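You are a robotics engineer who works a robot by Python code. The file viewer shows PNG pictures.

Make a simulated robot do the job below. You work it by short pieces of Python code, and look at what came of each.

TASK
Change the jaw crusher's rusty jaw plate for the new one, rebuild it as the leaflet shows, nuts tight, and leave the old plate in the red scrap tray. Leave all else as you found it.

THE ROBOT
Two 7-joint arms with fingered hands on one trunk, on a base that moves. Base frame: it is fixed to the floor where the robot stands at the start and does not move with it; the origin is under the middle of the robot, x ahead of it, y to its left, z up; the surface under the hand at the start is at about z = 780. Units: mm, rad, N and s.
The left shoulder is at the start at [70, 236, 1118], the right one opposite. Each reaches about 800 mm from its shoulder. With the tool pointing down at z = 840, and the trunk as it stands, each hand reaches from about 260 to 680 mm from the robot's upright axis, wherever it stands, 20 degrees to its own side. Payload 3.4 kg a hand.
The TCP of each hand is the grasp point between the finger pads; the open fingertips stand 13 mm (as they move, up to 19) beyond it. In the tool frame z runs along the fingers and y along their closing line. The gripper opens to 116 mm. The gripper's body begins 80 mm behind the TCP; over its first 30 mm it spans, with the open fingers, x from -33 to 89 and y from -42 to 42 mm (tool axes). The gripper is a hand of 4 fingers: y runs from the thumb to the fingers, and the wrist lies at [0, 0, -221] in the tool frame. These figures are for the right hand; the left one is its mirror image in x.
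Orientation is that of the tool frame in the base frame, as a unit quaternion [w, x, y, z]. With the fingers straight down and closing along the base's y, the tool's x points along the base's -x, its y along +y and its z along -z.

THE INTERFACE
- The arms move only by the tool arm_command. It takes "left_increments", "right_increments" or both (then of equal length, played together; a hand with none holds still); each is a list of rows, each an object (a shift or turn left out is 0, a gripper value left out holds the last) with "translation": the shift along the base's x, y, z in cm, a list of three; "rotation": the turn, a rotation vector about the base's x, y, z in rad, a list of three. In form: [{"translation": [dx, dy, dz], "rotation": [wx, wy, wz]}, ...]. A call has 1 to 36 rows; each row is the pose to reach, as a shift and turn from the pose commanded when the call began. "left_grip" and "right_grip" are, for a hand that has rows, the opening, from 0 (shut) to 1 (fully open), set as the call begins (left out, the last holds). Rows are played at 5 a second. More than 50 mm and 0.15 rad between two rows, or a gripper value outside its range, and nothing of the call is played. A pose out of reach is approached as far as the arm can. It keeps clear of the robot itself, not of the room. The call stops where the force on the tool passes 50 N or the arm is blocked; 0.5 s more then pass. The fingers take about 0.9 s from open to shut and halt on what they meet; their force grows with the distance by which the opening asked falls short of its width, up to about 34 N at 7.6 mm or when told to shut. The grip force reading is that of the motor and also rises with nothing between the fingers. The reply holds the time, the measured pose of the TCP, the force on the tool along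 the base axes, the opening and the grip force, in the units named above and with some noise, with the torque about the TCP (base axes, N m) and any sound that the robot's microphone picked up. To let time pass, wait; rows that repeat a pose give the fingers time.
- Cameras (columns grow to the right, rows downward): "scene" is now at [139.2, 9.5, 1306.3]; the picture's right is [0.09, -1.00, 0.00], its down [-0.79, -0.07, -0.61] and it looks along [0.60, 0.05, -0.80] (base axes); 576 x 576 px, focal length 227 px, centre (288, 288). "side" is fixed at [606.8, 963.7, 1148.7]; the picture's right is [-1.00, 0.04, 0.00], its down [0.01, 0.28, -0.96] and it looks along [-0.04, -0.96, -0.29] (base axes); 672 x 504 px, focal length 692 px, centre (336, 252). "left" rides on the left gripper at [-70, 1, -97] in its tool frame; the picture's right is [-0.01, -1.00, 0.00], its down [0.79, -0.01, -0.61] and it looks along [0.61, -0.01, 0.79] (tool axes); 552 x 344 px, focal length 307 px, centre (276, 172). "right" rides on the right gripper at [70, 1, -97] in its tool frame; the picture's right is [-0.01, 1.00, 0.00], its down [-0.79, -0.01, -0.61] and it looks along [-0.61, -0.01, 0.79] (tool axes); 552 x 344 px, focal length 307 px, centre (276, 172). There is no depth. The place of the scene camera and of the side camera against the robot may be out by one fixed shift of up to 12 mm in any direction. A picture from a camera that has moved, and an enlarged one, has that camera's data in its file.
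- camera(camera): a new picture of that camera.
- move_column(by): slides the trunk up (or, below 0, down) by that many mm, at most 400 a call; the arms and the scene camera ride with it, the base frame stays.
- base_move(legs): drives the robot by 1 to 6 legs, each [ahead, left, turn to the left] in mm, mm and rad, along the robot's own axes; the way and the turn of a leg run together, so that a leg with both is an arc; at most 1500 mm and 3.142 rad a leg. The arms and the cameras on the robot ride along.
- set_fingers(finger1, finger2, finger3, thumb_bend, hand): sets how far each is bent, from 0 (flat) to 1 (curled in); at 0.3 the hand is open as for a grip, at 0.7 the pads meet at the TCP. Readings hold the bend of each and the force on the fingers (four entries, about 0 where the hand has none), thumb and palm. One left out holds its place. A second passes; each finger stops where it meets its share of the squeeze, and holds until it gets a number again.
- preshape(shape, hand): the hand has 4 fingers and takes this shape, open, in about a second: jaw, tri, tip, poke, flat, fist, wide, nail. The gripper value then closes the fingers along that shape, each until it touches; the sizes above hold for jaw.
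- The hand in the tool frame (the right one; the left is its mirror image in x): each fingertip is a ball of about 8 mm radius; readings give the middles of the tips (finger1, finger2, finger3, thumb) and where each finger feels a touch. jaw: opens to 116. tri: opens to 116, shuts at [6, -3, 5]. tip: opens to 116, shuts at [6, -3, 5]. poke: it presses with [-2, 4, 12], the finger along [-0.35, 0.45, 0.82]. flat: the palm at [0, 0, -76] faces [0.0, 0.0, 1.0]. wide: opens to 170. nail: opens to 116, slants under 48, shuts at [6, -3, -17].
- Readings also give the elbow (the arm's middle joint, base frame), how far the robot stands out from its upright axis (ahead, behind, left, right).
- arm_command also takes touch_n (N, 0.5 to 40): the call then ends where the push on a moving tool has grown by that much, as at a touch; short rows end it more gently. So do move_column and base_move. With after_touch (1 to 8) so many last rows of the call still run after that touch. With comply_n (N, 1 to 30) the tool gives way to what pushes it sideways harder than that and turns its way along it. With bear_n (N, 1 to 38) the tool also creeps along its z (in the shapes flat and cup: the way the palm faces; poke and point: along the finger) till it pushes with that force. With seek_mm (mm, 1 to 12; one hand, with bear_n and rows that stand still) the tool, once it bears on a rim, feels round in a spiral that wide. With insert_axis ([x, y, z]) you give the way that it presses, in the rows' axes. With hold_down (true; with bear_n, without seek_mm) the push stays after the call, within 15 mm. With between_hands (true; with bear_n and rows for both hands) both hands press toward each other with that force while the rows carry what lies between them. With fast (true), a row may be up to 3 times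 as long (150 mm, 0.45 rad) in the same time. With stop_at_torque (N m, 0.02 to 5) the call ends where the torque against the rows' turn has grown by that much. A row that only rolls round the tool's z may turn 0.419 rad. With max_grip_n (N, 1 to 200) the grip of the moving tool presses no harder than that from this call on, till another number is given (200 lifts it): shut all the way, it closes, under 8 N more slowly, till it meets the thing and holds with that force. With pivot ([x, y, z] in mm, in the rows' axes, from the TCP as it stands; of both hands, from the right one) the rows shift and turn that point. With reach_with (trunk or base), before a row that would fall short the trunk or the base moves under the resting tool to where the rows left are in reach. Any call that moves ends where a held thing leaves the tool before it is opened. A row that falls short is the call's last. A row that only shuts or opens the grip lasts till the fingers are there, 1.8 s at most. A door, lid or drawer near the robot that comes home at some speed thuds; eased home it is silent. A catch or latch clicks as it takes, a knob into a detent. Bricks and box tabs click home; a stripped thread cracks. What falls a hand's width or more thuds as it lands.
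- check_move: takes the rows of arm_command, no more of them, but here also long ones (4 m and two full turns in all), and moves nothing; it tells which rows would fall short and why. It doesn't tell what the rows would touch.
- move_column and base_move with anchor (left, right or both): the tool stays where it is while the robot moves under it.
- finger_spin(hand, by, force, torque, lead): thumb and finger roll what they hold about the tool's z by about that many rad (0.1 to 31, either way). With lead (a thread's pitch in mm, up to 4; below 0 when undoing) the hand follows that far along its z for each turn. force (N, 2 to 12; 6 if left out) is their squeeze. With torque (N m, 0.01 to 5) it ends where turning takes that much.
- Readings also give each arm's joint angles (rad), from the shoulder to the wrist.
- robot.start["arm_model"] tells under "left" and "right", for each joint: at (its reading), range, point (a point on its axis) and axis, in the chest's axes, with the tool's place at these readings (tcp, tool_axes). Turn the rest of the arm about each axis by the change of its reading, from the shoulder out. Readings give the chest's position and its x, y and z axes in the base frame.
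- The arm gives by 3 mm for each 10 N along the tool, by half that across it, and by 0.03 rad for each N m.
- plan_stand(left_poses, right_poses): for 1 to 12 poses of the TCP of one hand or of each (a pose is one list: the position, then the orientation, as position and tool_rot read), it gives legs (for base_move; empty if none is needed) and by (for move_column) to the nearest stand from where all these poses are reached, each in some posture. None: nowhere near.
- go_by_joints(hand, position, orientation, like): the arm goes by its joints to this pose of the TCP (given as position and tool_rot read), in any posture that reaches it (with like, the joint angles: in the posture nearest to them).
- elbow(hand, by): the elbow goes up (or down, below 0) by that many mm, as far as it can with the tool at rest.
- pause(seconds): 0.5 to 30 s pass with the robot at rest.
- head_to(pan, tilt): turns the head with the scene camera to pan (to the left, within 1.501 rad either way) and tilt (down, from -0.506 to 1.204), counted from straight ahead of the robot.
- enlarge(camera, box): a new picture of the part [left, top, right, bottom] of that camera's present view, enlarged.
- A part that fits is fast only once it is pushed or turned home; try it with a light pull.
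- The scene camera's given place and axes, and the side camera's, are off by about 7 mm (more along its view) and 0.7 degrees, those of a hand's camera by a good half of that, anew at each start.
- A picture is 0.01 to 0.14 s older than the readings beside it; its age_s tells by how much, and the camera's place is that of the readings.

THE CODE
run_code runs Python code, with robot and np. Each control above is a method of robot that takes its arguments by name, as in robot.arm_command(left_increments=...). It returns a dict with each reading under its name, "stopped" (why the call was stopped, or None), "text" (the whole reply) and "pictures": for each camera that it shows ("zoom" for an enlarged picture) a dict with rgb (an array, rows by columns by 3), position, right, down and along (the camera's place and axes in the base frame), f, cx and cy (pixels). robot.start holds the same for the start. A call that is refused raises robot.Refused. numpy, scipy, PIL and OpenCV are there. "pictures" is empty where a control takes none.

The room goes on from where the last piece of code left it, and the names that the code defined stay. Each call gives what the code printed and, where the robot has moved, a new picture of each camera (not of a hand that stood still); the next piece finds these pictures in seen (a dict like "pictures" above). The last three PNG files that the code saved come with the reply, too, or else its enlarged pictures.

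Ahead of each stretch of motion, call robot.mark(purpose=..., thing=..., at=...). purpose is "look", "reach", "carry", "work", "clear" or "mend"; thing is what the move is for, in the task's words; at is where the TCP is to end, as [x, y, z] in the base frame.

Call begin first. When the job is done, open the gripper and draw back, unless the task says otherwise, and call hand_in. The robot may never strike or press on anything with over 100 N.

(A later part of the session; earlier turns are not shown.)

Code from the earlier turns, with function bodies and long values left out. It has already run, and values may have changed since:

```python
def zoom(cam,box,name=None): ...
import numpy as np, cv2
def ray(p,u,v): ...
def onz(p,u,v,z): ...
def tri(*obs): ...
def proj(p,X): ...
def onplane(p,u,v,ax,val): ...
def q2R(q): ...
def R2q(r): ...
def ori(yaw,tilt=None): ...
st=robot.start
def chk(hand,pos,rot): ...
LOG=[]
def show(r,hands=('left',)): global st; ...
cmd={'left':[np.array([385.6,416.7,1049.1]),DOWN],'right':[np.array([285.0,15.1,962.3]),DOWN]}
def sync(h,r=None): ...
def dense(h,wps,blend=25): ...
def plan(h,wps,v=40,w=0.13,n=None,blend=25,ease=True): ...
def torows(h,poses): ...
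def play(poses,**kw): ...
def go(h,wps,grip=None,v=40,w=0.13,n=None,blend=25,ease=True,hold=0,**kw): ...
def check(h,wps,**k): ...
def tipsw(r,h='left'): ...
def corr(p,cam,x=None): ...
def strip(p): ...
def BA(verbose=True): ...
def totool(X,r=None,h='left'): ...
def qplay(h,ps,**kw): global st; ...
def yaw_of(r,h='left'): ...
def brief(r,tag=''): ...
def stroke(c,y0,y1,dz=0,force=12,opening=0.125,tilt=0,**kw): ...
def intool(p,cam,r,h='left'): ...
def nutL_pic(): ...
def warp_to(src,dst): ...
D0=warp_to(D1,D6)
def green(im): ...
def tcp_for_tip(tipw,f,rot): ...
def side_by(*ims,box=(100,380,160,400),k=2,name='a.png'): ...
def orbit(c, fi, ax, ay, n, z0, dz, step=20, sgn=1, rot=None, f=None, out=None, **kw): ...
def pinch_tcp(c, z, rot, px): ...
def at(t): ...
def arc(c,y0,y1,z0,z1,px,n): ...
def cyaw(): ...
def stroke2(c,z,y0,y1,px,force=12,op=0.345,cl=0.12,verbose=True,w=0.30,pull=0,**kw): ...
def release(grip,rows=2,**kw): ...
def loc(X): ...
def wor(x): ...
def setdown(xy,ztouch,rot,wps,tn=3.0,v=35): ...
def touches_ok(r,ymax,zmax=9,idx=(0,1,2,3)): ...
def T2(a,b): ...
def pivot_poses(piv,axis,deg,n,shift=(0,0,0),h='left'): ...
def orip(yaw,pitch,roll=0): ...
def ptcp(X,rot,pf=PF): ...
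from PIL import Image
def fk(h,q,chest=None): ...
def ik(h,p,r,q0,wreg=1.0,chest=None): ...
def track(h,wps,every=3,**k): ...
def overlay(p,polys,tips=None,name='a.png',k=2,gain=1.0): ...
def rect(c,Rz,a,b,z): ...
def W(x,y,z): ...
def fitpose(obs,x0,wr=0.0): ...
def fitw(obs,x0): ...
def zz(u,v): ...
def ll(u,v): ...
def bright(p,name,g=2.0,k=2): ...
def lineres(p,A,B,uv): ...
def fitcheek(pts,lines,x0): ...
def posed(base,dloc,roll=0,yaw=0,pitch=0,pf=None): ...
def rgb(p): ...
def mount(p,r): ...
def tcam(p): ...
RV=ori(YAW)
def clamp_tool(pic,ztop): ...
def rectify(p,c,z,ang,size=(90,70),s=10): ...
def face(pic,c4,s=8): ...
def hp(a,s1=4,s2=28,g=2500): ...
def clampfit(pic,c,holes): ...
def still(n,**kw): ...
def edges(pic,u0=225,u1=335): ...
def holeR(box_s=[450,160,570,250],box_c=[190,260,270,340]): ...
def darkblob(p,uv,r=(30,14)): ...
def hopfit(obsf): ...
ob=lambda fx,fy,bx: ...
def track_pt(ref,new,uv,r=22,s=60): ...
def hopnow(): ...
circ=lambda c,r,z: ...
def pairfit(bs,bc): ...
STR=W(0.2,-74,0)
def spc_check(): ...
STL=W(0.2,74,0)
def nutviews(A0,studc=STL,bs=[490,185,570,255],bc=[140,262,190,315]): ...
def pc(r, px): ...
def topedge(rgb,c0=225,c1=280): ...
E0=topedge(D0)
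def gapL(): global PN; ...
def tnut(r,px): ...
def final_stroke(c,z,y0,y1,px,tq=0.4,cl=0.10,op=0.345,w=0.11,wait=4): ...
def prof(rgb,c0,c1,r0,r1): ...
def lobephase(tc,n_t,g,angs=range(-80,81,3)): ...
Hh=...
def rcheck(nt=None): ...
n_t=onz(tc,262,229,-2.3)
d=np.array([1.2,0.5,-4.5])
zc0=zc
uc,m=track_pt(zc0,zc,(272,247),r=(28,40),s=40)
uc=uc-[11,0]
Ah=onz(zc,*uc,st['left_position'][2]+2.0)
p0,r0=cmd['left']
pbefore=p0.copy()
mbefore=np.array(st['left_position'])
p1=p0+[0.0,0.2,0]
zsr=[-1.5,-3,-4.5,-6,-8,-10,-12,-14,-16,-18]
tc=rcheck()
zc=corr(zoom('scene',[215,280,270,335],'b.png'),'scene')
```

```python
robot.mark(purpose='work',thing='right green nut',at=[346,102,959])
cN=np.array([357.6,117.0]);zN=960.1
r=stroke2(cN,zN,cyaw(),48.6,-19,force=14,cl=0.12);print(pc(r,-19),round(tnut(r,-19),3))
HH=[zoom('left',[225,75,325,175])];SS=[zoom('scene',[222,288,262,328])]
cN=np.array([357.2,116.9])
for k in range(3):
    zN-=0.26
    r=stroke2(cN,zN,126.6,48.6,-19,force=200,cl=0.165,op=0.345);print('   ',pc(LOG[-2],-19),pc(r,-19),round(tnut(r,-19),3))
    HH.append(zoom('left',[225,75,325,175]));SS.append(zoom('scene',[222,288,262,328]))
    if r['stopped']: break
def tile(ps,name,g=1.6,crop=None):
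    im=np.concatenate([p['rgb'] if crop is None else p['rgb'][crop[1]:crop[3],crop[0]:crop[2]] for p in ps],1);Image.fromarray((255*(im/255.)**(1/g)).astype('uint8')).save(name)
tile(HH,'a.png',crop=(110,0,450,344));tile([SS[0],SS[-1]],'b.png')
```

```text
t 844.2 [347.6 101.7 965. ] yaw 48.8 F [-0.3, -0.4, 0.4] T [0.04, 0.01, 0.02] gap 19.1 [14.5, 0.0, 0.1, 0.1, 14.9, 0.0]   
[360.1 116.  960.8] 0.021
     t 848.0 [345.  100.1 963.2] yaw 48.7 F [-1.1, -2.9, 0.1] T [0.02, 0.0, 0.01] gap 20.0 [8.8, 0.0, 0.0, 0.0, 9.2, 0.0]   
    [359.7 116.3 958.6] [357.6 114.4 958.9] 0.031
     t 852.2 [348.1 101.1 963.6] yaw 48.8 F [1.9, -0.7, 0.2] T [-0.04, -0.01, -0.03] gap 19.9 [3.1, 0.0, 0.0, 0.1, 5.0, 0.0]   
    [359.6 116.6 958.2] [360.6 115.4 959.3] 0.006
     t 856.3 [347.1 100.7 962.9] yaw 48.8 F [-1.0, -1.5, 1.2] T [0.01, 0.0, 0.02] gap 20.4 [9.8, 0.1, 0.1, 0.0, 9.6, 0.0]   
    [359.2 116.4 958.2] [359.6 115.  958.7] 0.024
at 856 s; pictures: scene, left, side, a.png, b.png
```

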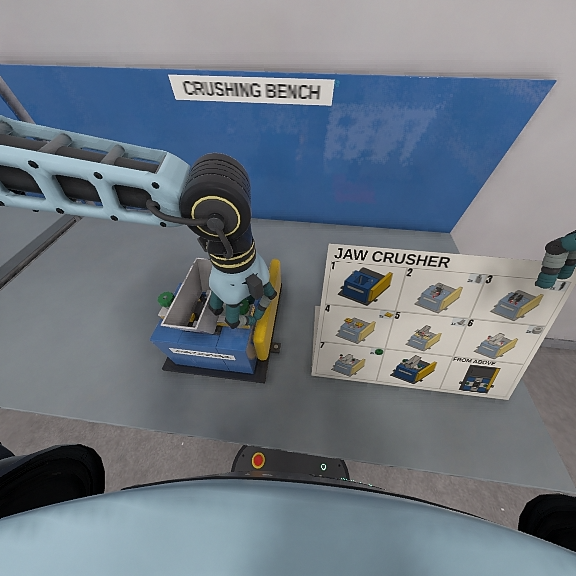

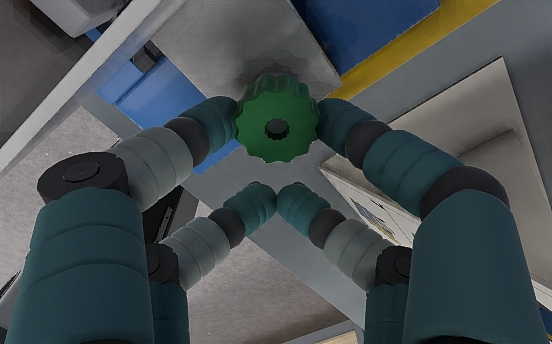

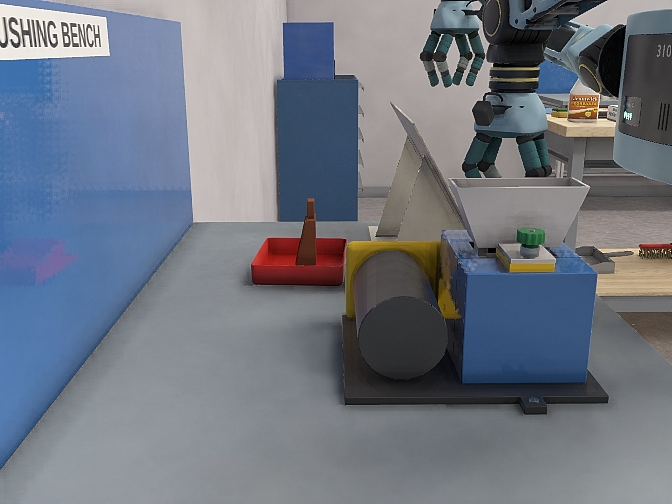

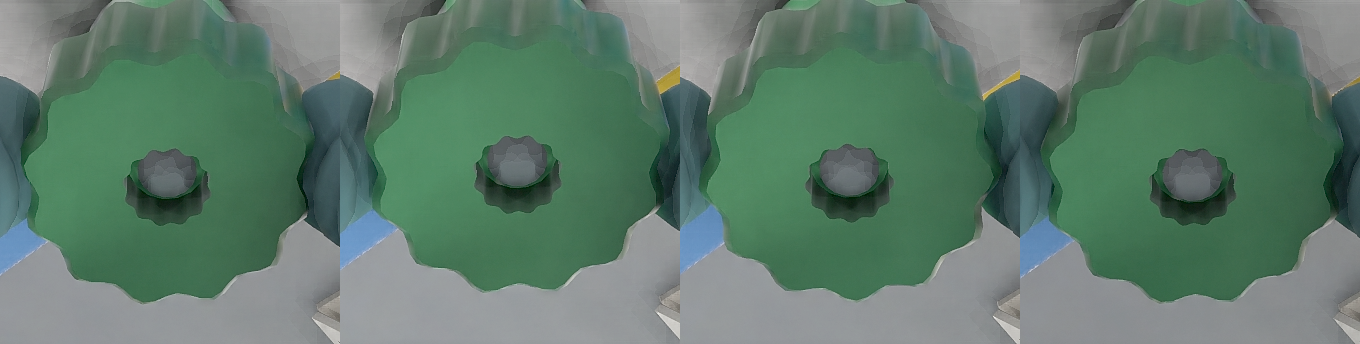

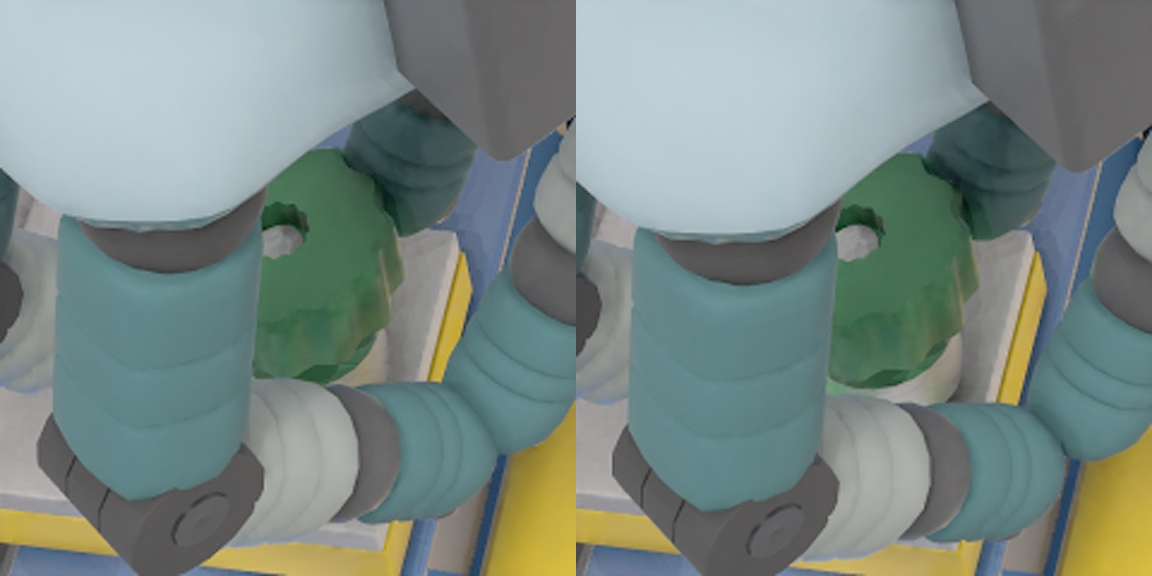

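```python
cN=cN+[-0.6,0.4];nst=3
for k in range(11):
    zN-=0.26
    r=stroke2(cN,zN,126.6,48.6,-19,force=200,cl=0.165,op=0.345);nst+=1;tq=tnut(r,-19);print('   ',nst,pc(LOG[-2],-19),pc(r,-19),round(tq,3))
    HH.append(zoom('left',[225,75,325,175]));SS.append(zoom('scene',[222,288,262,328]))
    if r['stopped'] or tq>0.12: break
tile([HH[4],HH[8],HH[-4],HH[-1]],'a.png',crop=(110,0,450,344));tile([SS[0],SS[-1]],'b.png')
```

```text
t 860.4 [343.8 101.1 961.4] yaw 48.9 F [-2.9, -3.2, -0.2] T [-0.03, 0.04, -0.04] gap 22.0 [15.2, 0.0, 0.0, 0.0, 16.6, 0.0]   
    4 [358.4 116.  958.2] [356.3 115.4 957. ] -0.042
     t 864.5 [345.8 101.3 961.8] yaw 48.7 F [3.7, 2.9, 0.1] T [-0.05, -0.01, -0.04] gap 20.3 [8.2, 0.0, 0.1, 0.0, 9.8, 0.0]   
    5 [357.8 116.1 958.7] [358.4 115.6 957.6] -0.024
     t 869.3 [346.1 102.8 960.7] yaw 48.9 F [2.7, 0.1, -0.2] T [0.01, 0.01, 0.01] gap 22.0 [12.4, 0.1, 0.1, 0.1, 14.9, 0.0]   
    6 [357.8 115.8 957.5] [358.6 117.1 956.4] 0.047
     t 873.4 [346.5 102.2 961.1] yaw 48.7 F [2.6, 0.2, 1.5] T [-0.02, 0.03, -0.04] gap 22.9 [15.9, 0.0, 0.0, 0.0, 17.7, 0.0]   
    7 [358.8 116.1 956.9] [359.  116.5 956.8] -0.005
     t 877.5 [346.  103.5 960.9] yaw 48.5 F [3.6, 0.0, 0.6] T [0.01, -0.06, 0.0] gap 21.2 [9.4, 0.0, 0.0, 0.0, 12.5, 0.0]   
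    8 [357.8 116.6 958.4] [358.6 117.7 956.7] 0.051
     t 881.6 [345.6 104.1 961.1] yaw 48.9 F [4.3, 0.8, 0.0] T [-0.03, -0.05, 0.02] gap 20.8 [8.3, 0.0, 0.1, 0.0, 11.1, 0.0]   
    9 [356.5 116.3 956.5] [358.1 118.4 956.9] 0.072
     t 885.7 [346.8 101.9 961.2] yaw 48.9 F [3.6, 0.5, 0.0] T [-0.03, -0.02, -0.01] gap 22.8 [14.0, 0.0, 0.0, 0.1, 15.9, 0.0]   
    10 [358.3 116.4 958.5] [359.3 116.2 957. ] 0.035
     t 889.7 [345.7 102.4 960.4] yaw 48.8 F [0.6, -0.9, -0.2] T [-0.02, 0.02, -0.02] gap 22.9 [16.5, 0.1, 0.0, 0.0, 18.3, 0.0]   
    11 [358.3 116.7 957. ] [358.2 116.7 956.1] -0.0
     t 894.1 [347.  102.5 961.4] yaw 48.8 F [0.6, -1.4, 1.0] T [0.01, -0.03, 0.0] gap 20.4 [8.9, 0.0, 0.0, 0.0, 9.9, 0.0]   
    12 [358.  116.8 956.1] [359.5 116.8 957.1] 0.026
     t 897.8 [344.9 103.4 960.1] yaw 48.5 F [3.7, 1.8, -0.6] T [0.0, -0.02, -0.01] gap 22.3 [11.9, 0.1, 0.0, 0.0, 14.1, 0.0]   
    13 [358.5 115.6 956.8] [357.5 117.6 955.9] 0.02
     t 901.9 [347.8 102.4 959.9] yaw 48.7 F [1.5, -1.2, 0.3] T [-0.04, 0.01, -0.05] gap 23.6 [16.2, 0.1, 0.0, 0.0, 18.2, 0.0]   
    14 [358.8 116.9 957.3] [360.3 116.7 955.6] -0.014
at 902 s; pictures: scene, left, side, a.png, b.png
```

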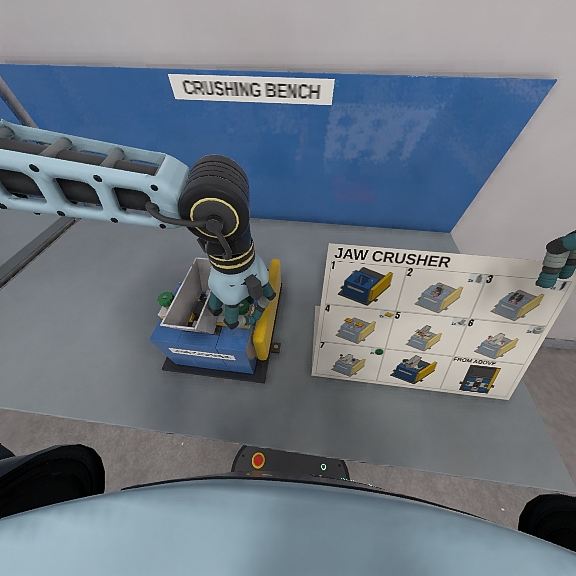

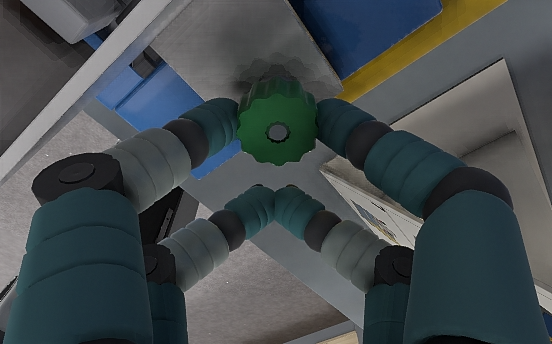

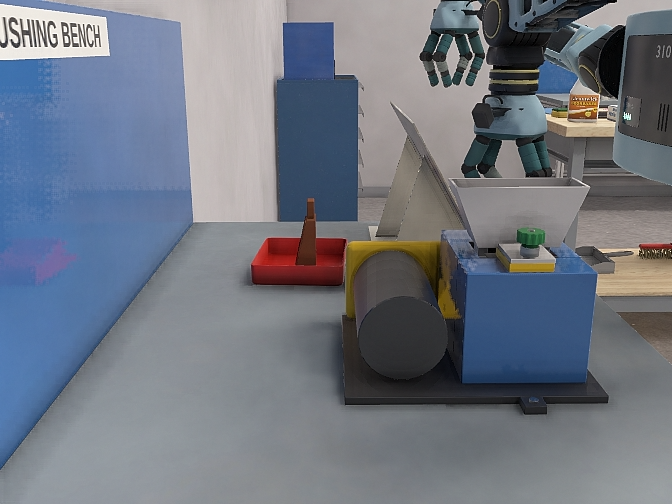

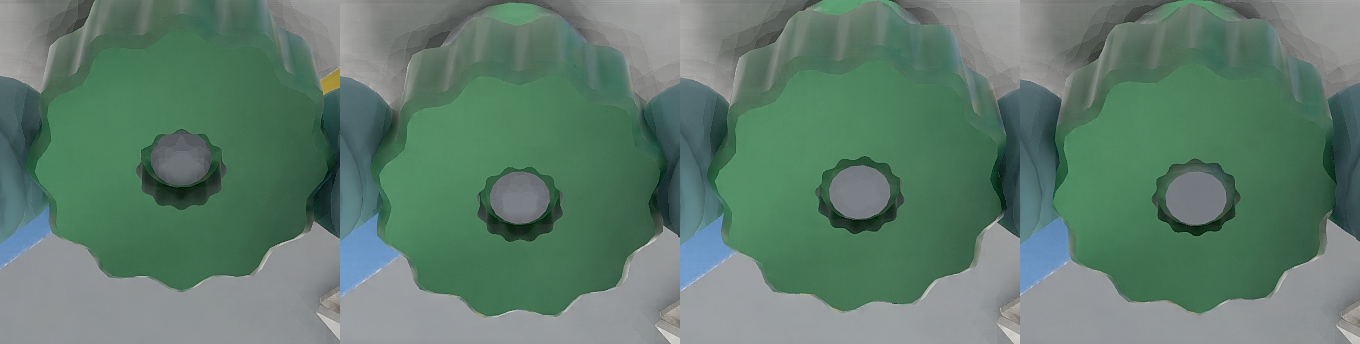

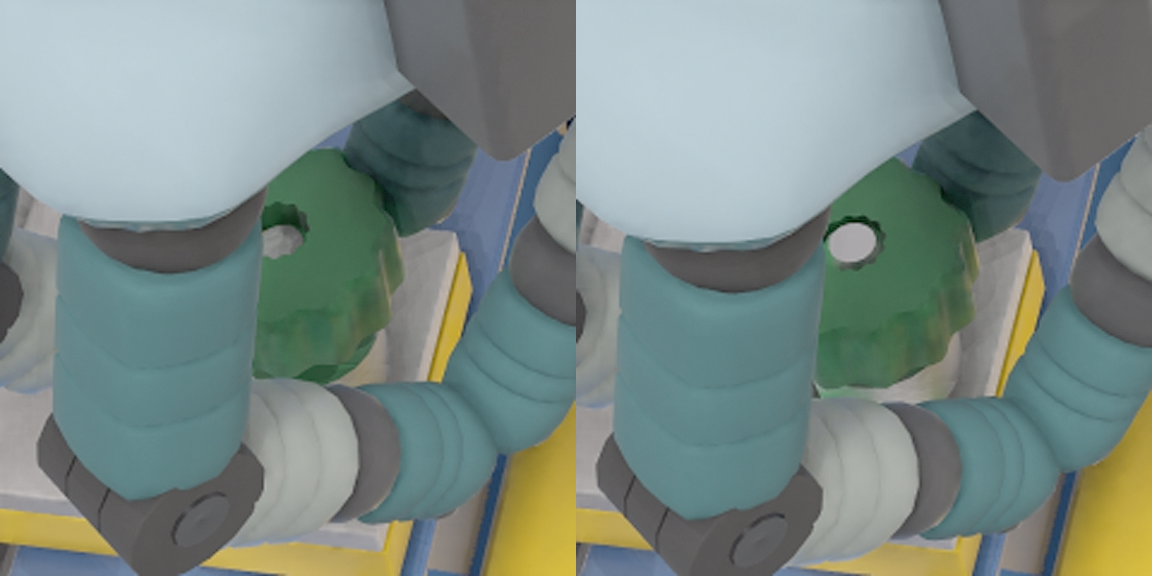

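```python
cN=cN+[0.5,0.0]
for k in range(8):
    zN-=0.28
    r=stroke2(cN,zN,126.6,48.6,-19,force=200,cl=0.165,op=0.345);nst+=1;tq=tnut(r,-19);print('   ',nst,pc(LOG[-2],-19),pc(r,-19),round(tq,3))
    HH.append(zoom('left',[225,75,325,175]));SS.append(zoom('scene',[222,288,262,328]))
    if r['stopped'] or tq>0.10: break
tile([HH[-7],HH[-5],HH[-3],HH[-1]],'a.png',crop=(110,0,450,344));tile([SS[14],SS[-1]],'b.png')
```

```text
t 906.0 [345.6 101.2 959.6] yaw 48.7 F [1.7, -1.4, 0.1] T [-0.02, -0.01, 0.0] gap 21.0 [4.6, 0.0, 0.1, 0.0, 6.8, 0.0]   
    15 [360.2 116.  955.6] [358.2 115.5 955.4] 0.042
     t 909.9 [349.3 102.7 959.2] yaw 48.7 F [0.6, -0.3, 0.5] T [0.0, -0.01, 0.0] gap 20.5 [6.4, 0.1, 0.1, 0.0, 8.1, 0.1]   
    16 [357.  118.3 956.1] [361.9 117.  955. ] 0.012
     t 914.0 [346.6 102.3 958. ] yaw 48.8 F [-0.6, -1.3, -0.1] T [-0.05, 0.05, 0.02] gap 23.1 [17.1, 0.0, 0.0, 0.0, 17.5, 0.1]   
    17 [356.8 116.8 954.2] [359.1 116.6 953.7] 0.028
     t 918.1 [347.2 101.8 956.8] yaw 48.5 F [2.9, 0.4, 0.7] T [0.03, -0.04, -0.01] gap 23.3 [15.5, 0.0, 0.0, 0.1, 17.8, 0.0]   
    18 [359.  116.1 955. ] [359.8 116.1 952.6] 0.026
     t 922.1 [346.4 101.9 957.5] yaw 48.8 F [1.5, -0.7, 1.2] T [0.01, -0.03, 0.01] gap 21.7 [12.2, 0.1, 0.0, 0.0, 14.0, 0.1]   
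    19 [358.4 116.5 954.1] [358.9 116.2 953.3] 0.04
     t 926.1 [346.3 102.8 959.1] yaw 48.5 F [1.0, -0.8, 0.6] T [-0.05, 0.0, 0.01] gap 20.1 [8.8, 0.0, 0.0, 0.1, 11.0, 0.1]   
    20 [358.2 115.3 953.6] [358.9 117.  954.7] 0.034
     t 930.5 [347.3 102.7 956.6] yaw 48.7 F [4.2, 0.4, 0.6] T [0.01, -0.08, 0.04] gap 21.1 [7.6, 0.0, 0.1, 0.0, 9.6, 0.0]   
    21 [358.6 115.  954.8] [359.9 117.  952.4] 0.095
     t 934.5 [347.2 102.5 955.9] yaw 48.8 F [2.8, 1.5, 0.6] T [-0.01, 0.02, 0.23] gap 21.9 [14.0, 0.0, 0.1, 0.0, 16.5, 0.0]   
    22 [359.5 118.3 952.9] [359.7 116.8 951.7] 0.251
at 934 s; pictures: scene, left, side, a.png, b.png
```

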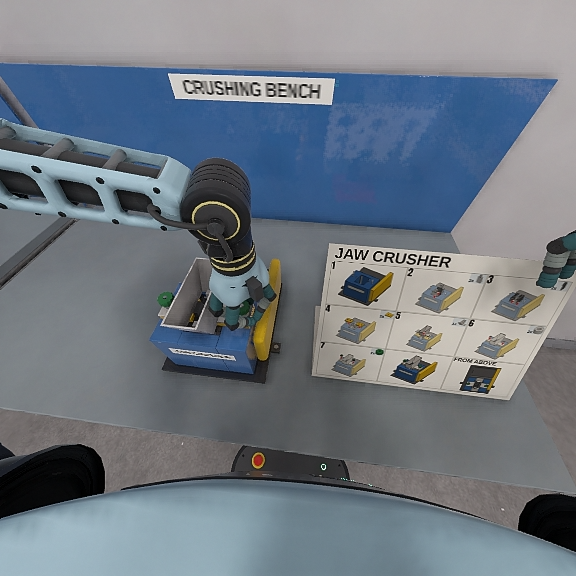

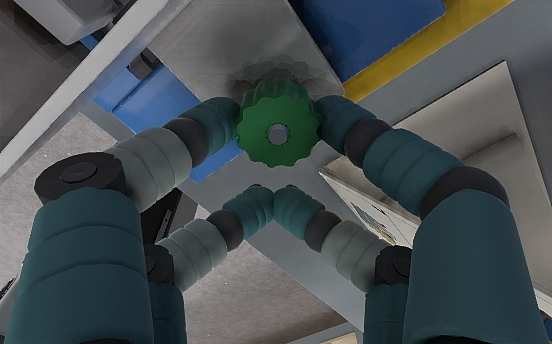

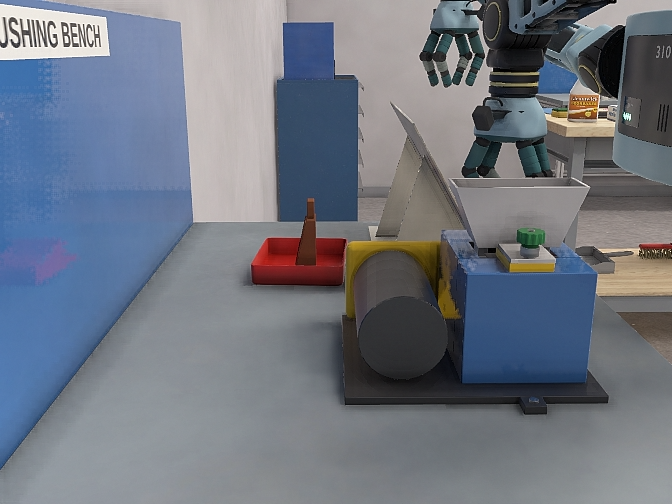

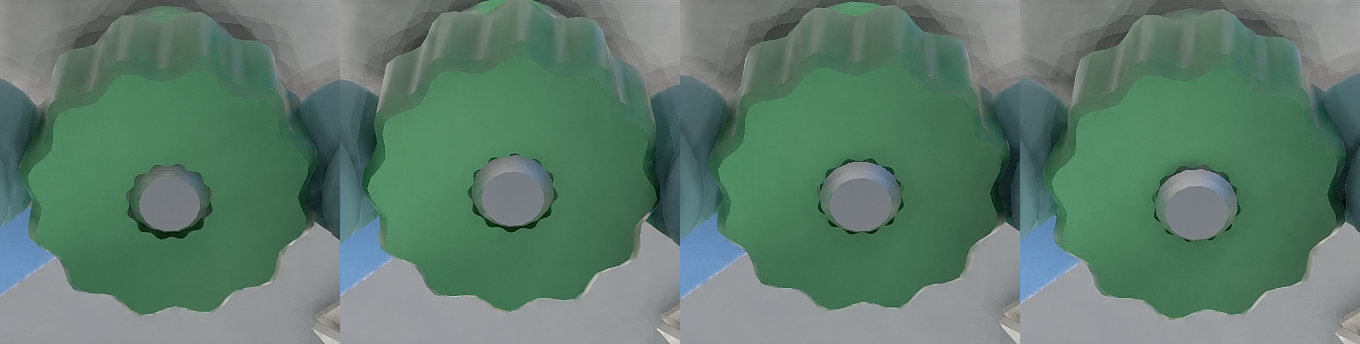

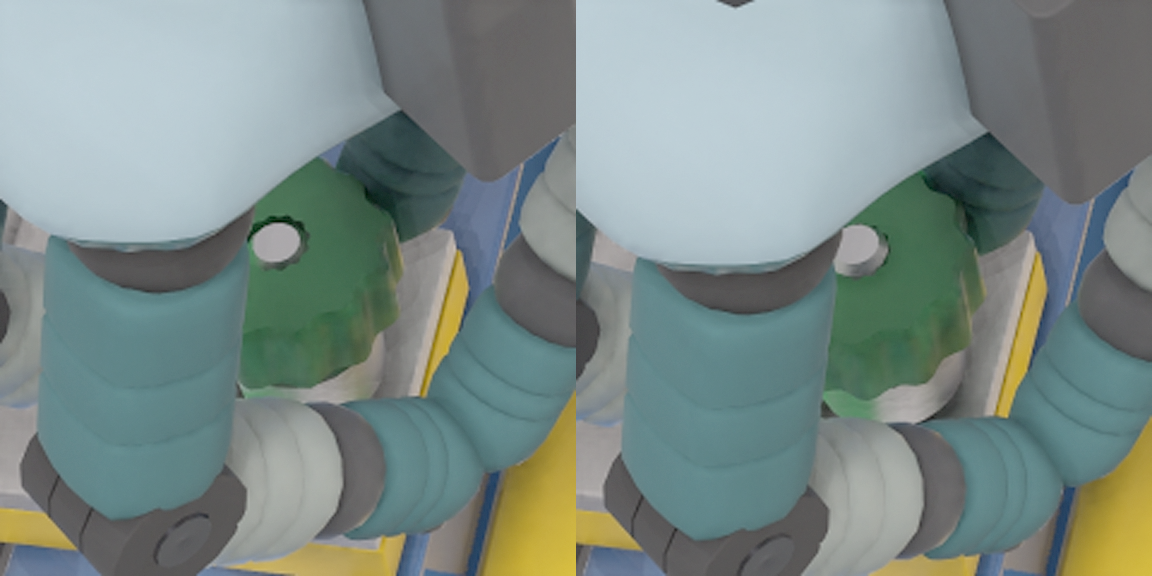

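```python
zN+=1.5
r=final_stroke(cN+[-0.3,0],zN,126.6,48.6,-19,tq=0.42,wait=4,w=0.12,cl=0.10)
print([l for l in r['text'].split('\n') if 'stop' in l or 'sound' in l or 'mean' in l or 'left_touch' in l])
Hh=zoom('left',[215,65,335,185],'a.png');zoom('scene',[215,280,270,335],'b.png')
```

```text
final t 941.3 [353.4  99.6 959.7] yaw 72.2 F [2.4, 0.4, 1.0] T [-0.01, -0.01, 0.32] gap 22.4 [33.5, 0.0, 0.2, 0.0, 35.1, 0.0] stopped in row 14 (left hand): the torque grew by the amount asked; the commanded pose is now the measured one  
   nut torque 0.361 [359.2 117.7 955.4]
['left_touch: [[-19.3, 14.1, 4.0], -, -, [-19.2, -14.4, 2.8]]', 'stopped in row 14 (left hand): the torque grew by the amount asked; the commanded pose is now the measured one']
at 941 s; pictures: scene, left, side, a.png, b.png
```

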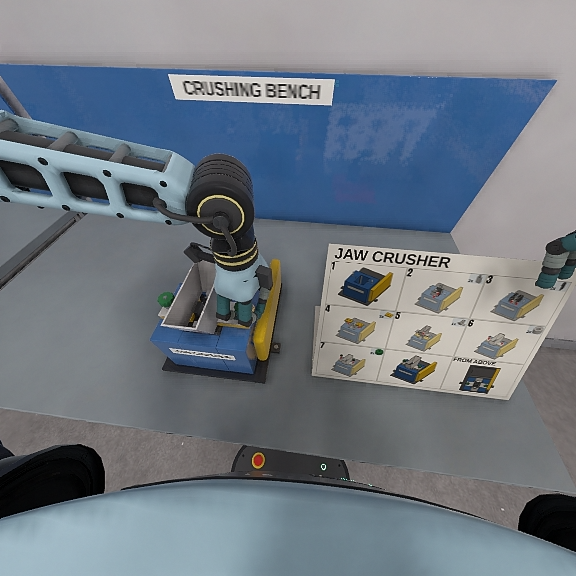

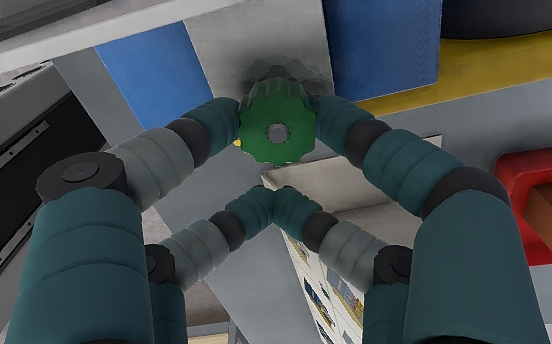

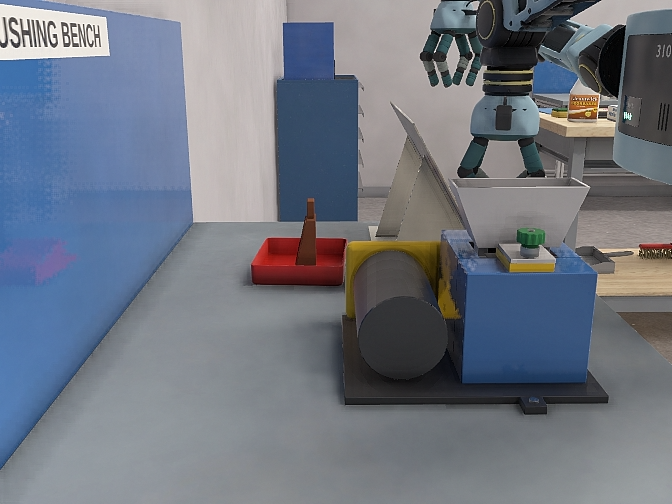

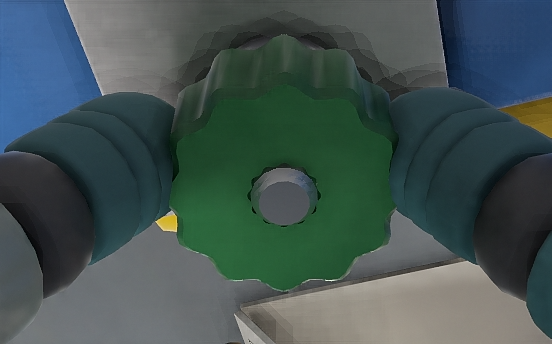

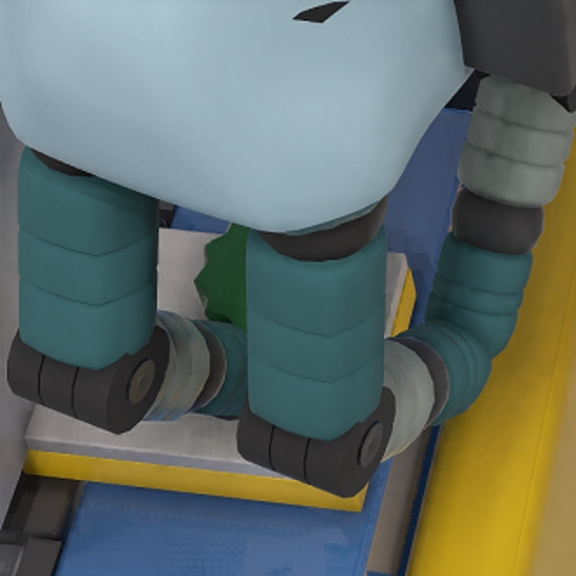

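```python
robot.mark(purpose='clear',thing='right green nut',at=[361,150,1060])
r=release(0.37)
p0,r0=cmd['left']
if max(r['left_finger forces'])<0.8:
    wps=[(p0+[0,0,36],r0,12),(np.array([358,101,1045.]),RV,25),(np.array([361,152,1062.]),RV,0)]
    r=go('left',wps,v=26)
    Hh=zoom('left',[130,0,420,180]);bright(Hh,'a.png',1.7,2)
    zoom('scene',[140,245,300,400],'b.png')
```

```text
release t 942.6 [353.   99.7 959.5] yaw 71.8 F [0.1, 0.8, -0.3] T [0.03, 0.01, 0.01] gap 42.6 [0.0, 0.1, 0.0, 0.0, 0.0, 0.1]   
t 944.7 stopped: None
left pos [361.4, 151.6, 1062.4] rot(deg) [-0.3  0.1 87.2] F [0.3, 0.7, 0.2] T [0.0, -0.02, -0.03] gap 42.9 ff 0.1 [0.0, 0.1, 0.0, 0.1, 0.0, 0.0]
   tips [[-19.0, 28.9, 3.2], [19.4, 29.2, 4.9], [19.3, -29.8, 4.8], [-18.9, -29.4, 4.4]]
   > left joints allow a turn about the tool's z of: [4.189, -2.094]
at 945 s; pictures: scene, left, side, a.png, b.png
```

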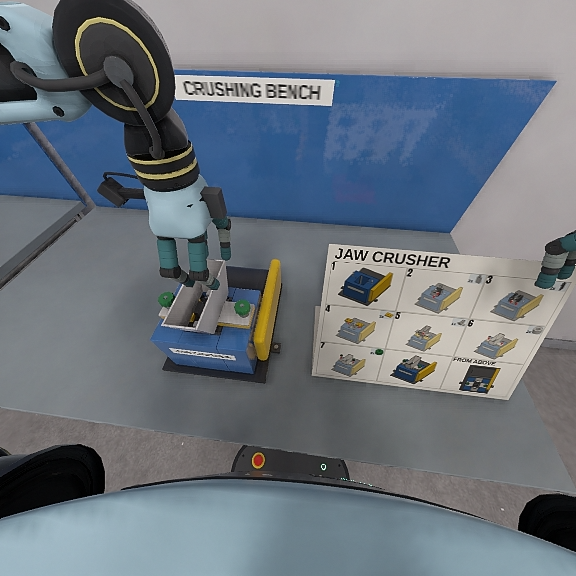

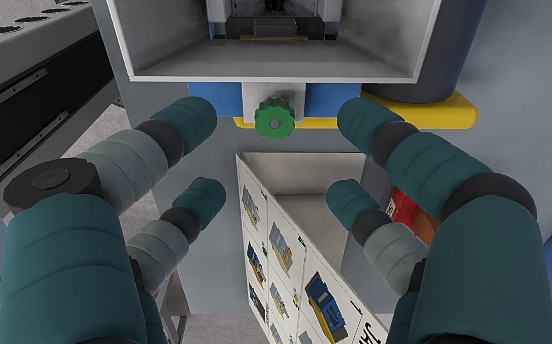

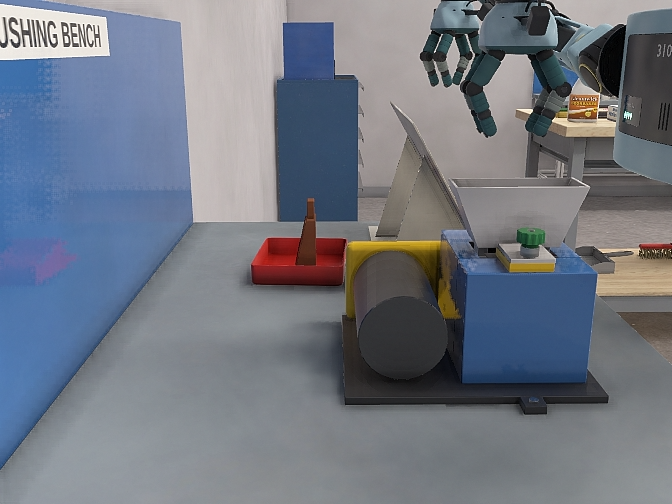

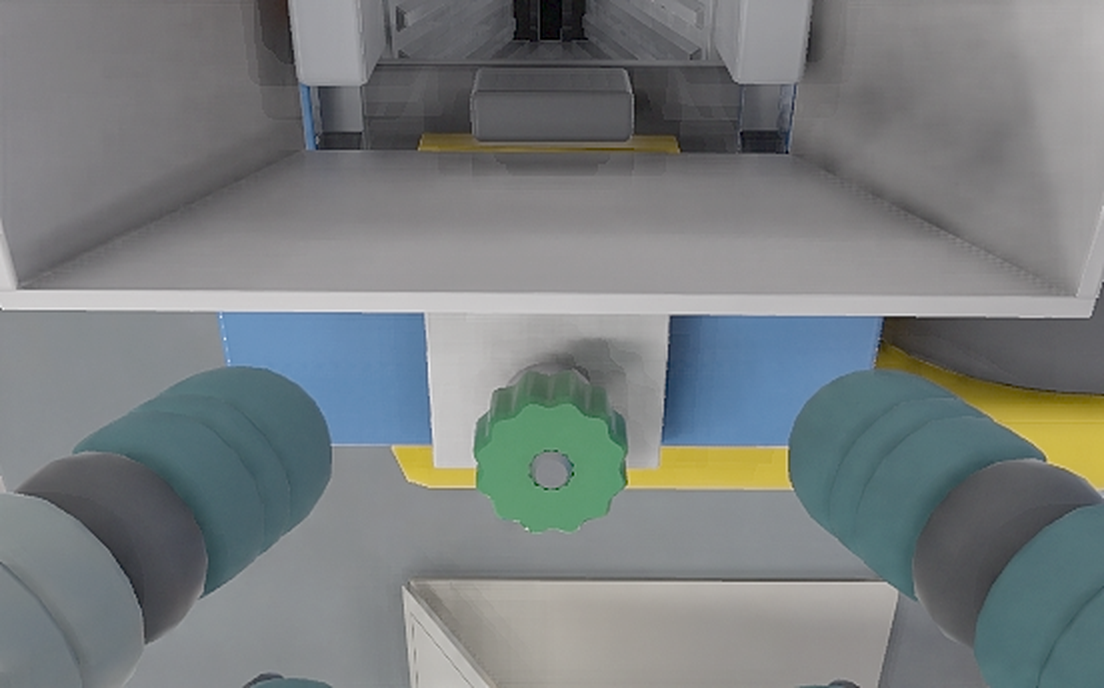

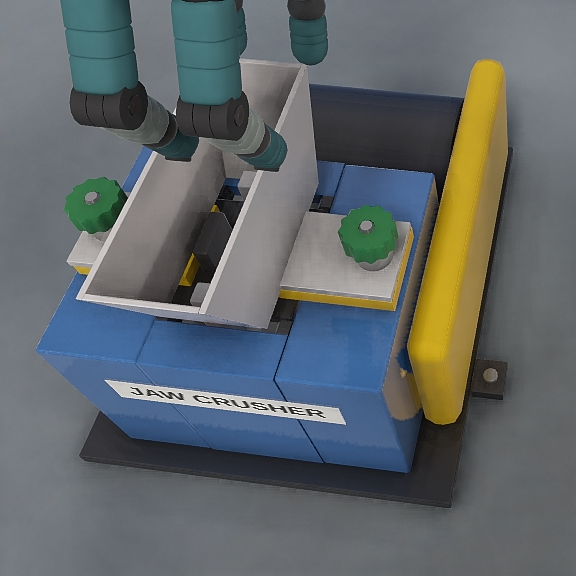

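```python
robot.mark(purpose='clear',thing='jaw crusher',at=[350,420,1075])
ps=plan('left',[(np.array([350,420,1075.]),RV,0)],36,0.13,None,25,True)
pr=[(cmd['right'][0].copy(),cmd['right'][1])]*len(ps)
r=play({'left':ps,'right':pr},left_grip=1.0,right_grip=1.0)
zoom('scene',[140,245,300,400],'a.png')
zoom('scene',[310,240,570,405],'b.png')
zoom('side',[430,160,630,310],'c.png')
```

```text
t 948.1 stopped: None
left pos [349.0, 420.1, 1074.7] rot(deg) [-0.1  0.  87.2] F [0.1, -0.8, 0.1] T [0.01, 0.0, 0.0] gap 115.7 ff 0.1 [0.1, 0.1, 0.0, 0.1, 0.0, 0.0]
   tips [[-18.4, 66.8, 3.9], [19.9, 66.6, 5.1], [19.6, -65.9, 4.6], [-19.1, -65.9, 4.5]]
right pos [331.3, -331.7, 1093.7] rot(deg) [ -0.4  -0.4 -60.4] F [0.2, 0.0, -0.3] T [-0.01, 0.0, 0.02] gap 115.9 ff 0.1 [0.0, 0.0, 0.1, 0.0, 0.0, 0.0]
   tips [[18.9, 65.7, 5.5], [-18.9, 65.7, 5.0], [-18.9, -66.2, 4.7], [18.5, -65.6, 4.9]]
   > left joints allow a turn about the tool's z of: [3.316, -2.967]
   > right joints allow a turn about the tool's z of: [2.793, -3.142]
at 948 s; pictures: scene, right, left, side, a.png, b.png, c.png
```

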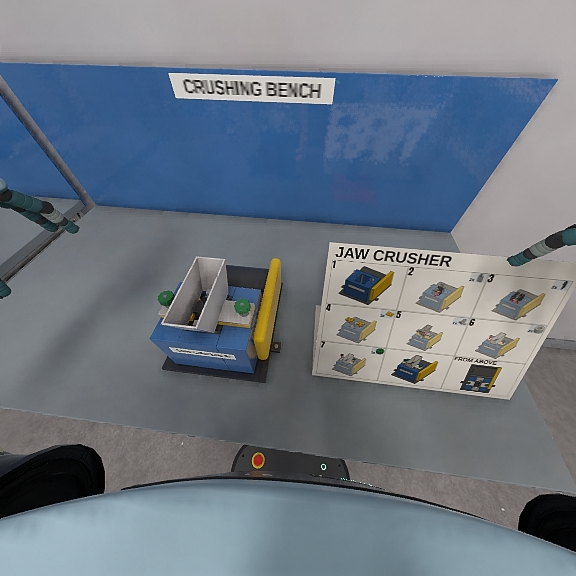

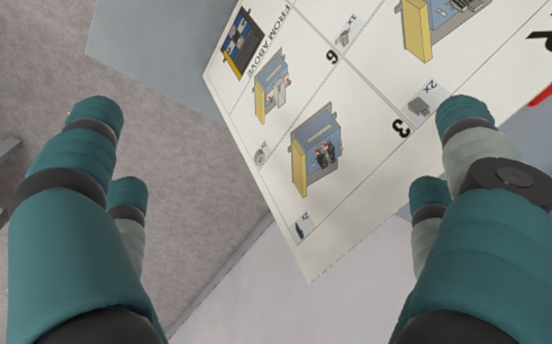

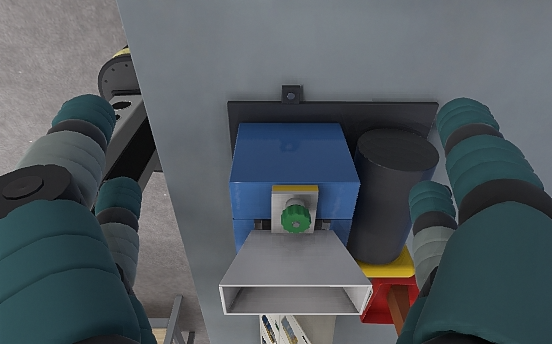

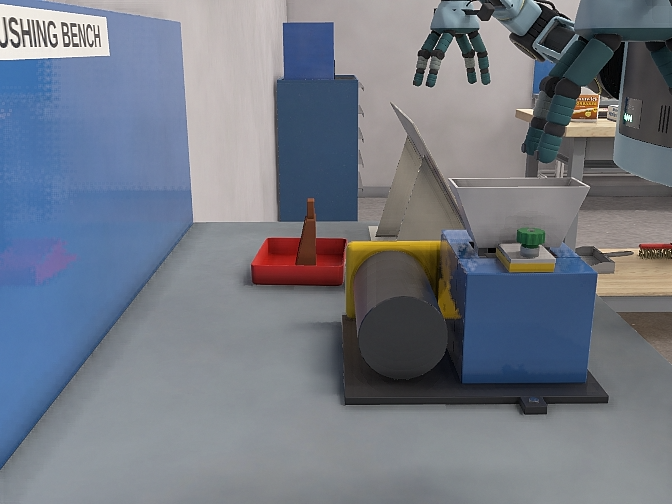

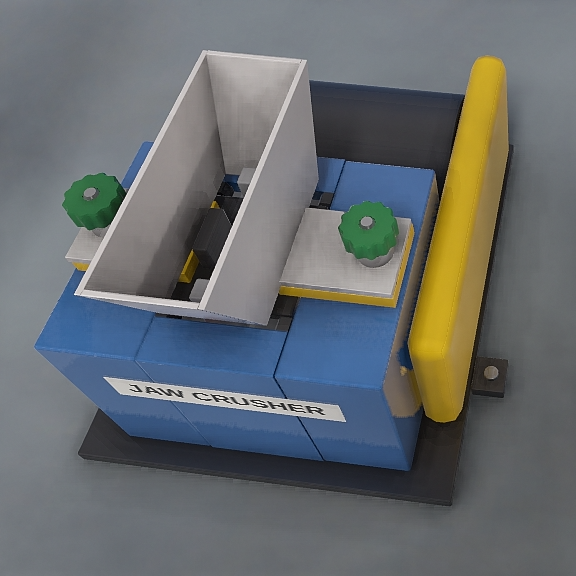

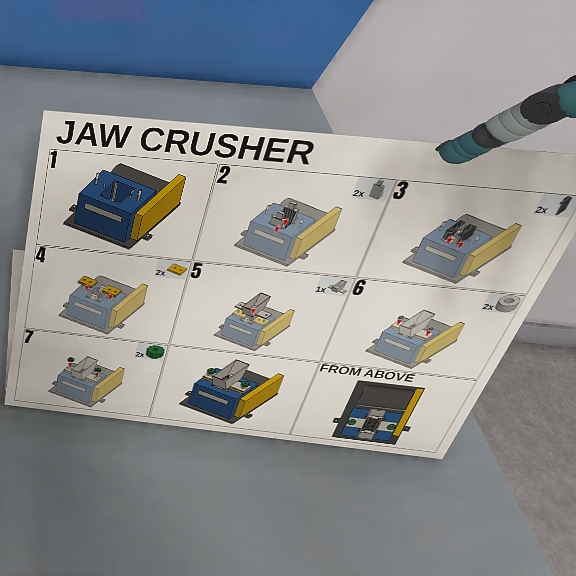

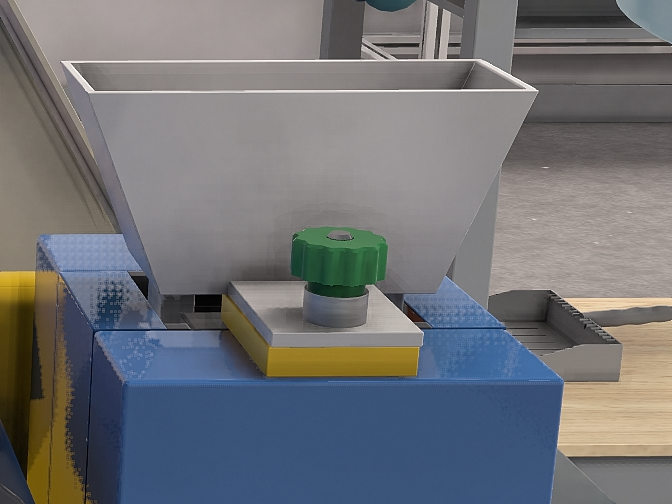

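```python
PN=nutL_pic();print('left nut below its start level by %.2f mm'%((topedge(PN['rgb'])-E0)/6.1))
s0=robot.start['pictures'];
sc=robot.camera(camera='scene')['pictures']['scene'];sd=robot.camera(camera='side')['pictures']['side']
Image.fromarray(np.concatenate([s0['scene']['rgb'],sc['rgb']],1)).save('a.png')
Image.fromarray(np.concatenate([s0['side']['rgb'],sd['rgb']],1)).save('b.png')
tr=zoom('side',[240,185,370,295]);rn=zoom('scene',[222,288,262,328]);ln=zoom('scene',[146,280,186,320])
A=np.concatenate([np.array(Image.fromarray(tr['rgb']).resize((560,420))),np.array(Image.fromarray(ln['rgb']).resize((420,420))),np.array(Image.fromarray(rn['rgb']).resize((420,420)))],1)
Image.fromarray(A).save('c.png')
print([ (r['time'],[l for l in r['text'].split('\n') if 'sound' in l.lower() or 'crack' in l.lower() or 'thud' in l.lower()]) for r in LOG if any(w in r['text'].lower() for w in ('sound','crack','thud'))])
```

```text
left nut below its start level by 0.22 mm
[(574.2, ['heard: thud'])]
at 948 s; pictures: a.png, b.png, c.png
```

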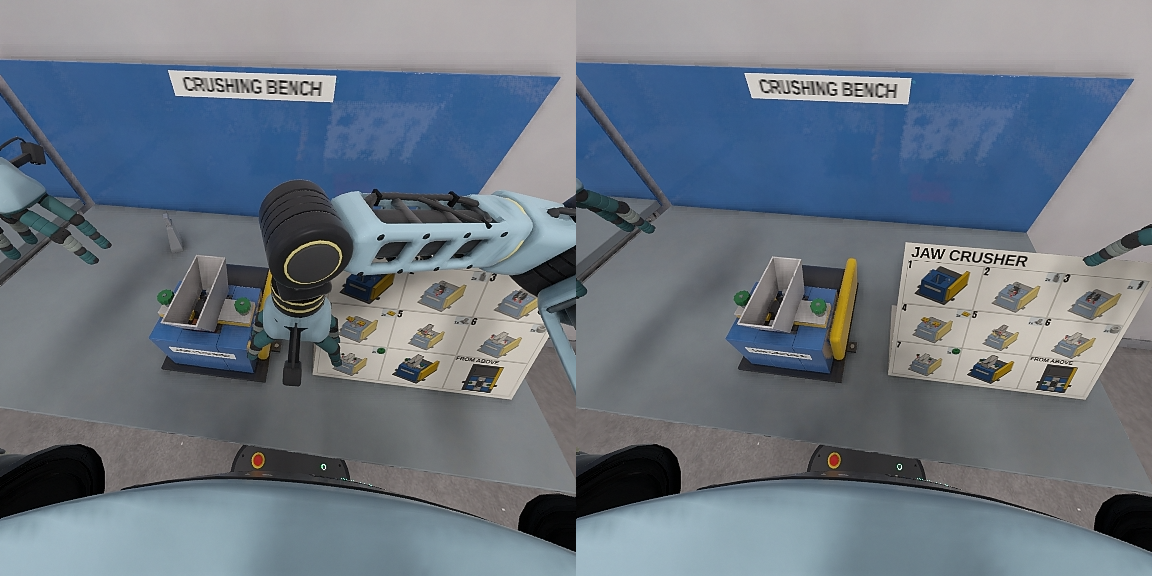

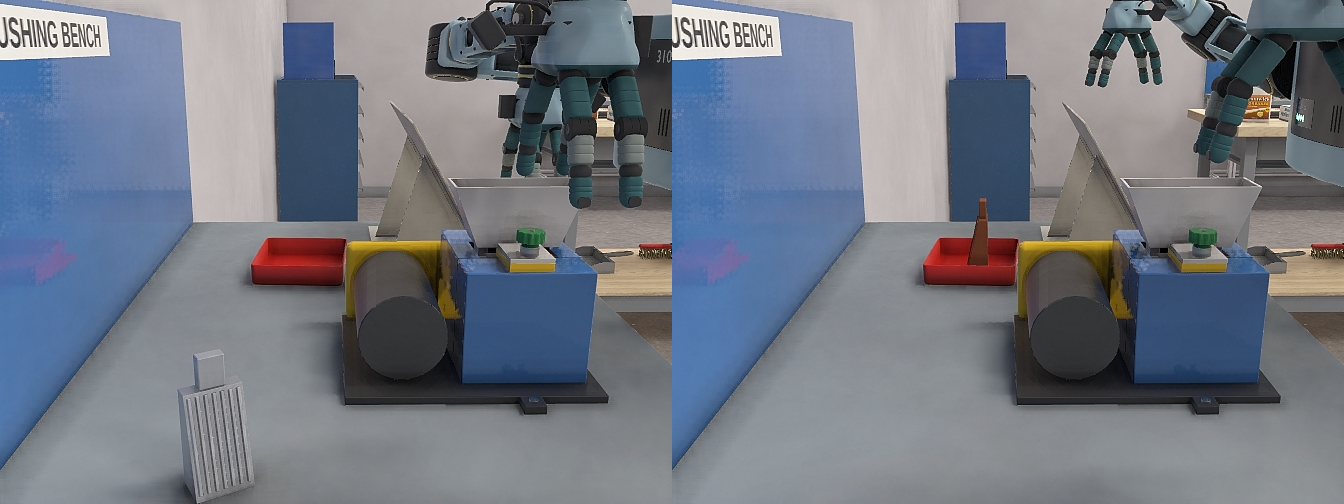

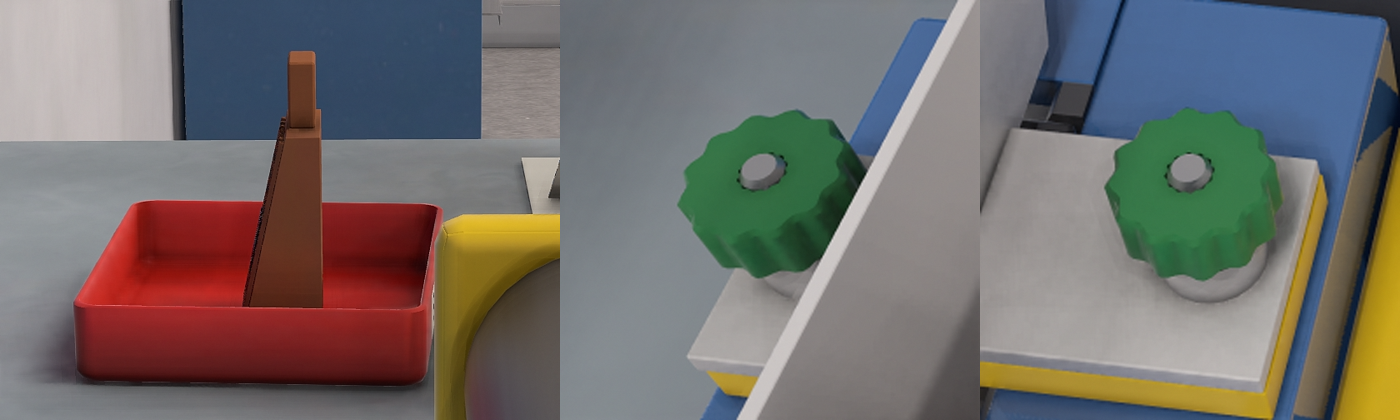

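```python
for nm,im_ in (('start',D0),('now',PN['rgb'])):
    print(nm,'top %.2f'%topedge(im_),'collar',np.round(prof(im_,270,296,284,298)[:,0]).astype(int))
a=np.array(D0).astype('uint8')[130:370,170:400];b=PN['rgb'][130:370,170:400]
im=np.concatenate([a,b],1);Image.fromarray(im).resize((im.shape[1]*3,im.shape[0]*3),Image.BICUBIC).save('a.png')
# right nut: offset of the stud's top from the hole's middle, against the same for the left nut
for nm,p,S in (('left',ln,STL),('right',rn,STR)):
    pc_=corr(p,'scene');overlay(pc_,[circ(S,4.3,960.2),circ(S,3.1,962),circ(S,14.3,960.2)],name=nm+'.png',k=1,gain=1.2)
```

```text
start top 150.46 collar [ 25  24  24  25  28  31   5  79 147 128 134 115 111 115]
now top 151.83 collar [ 17  19  22  24  25  25  27  26  42  95 131 131 130 118]
at 948 s; pictures: a.png, left.png, right.png
```

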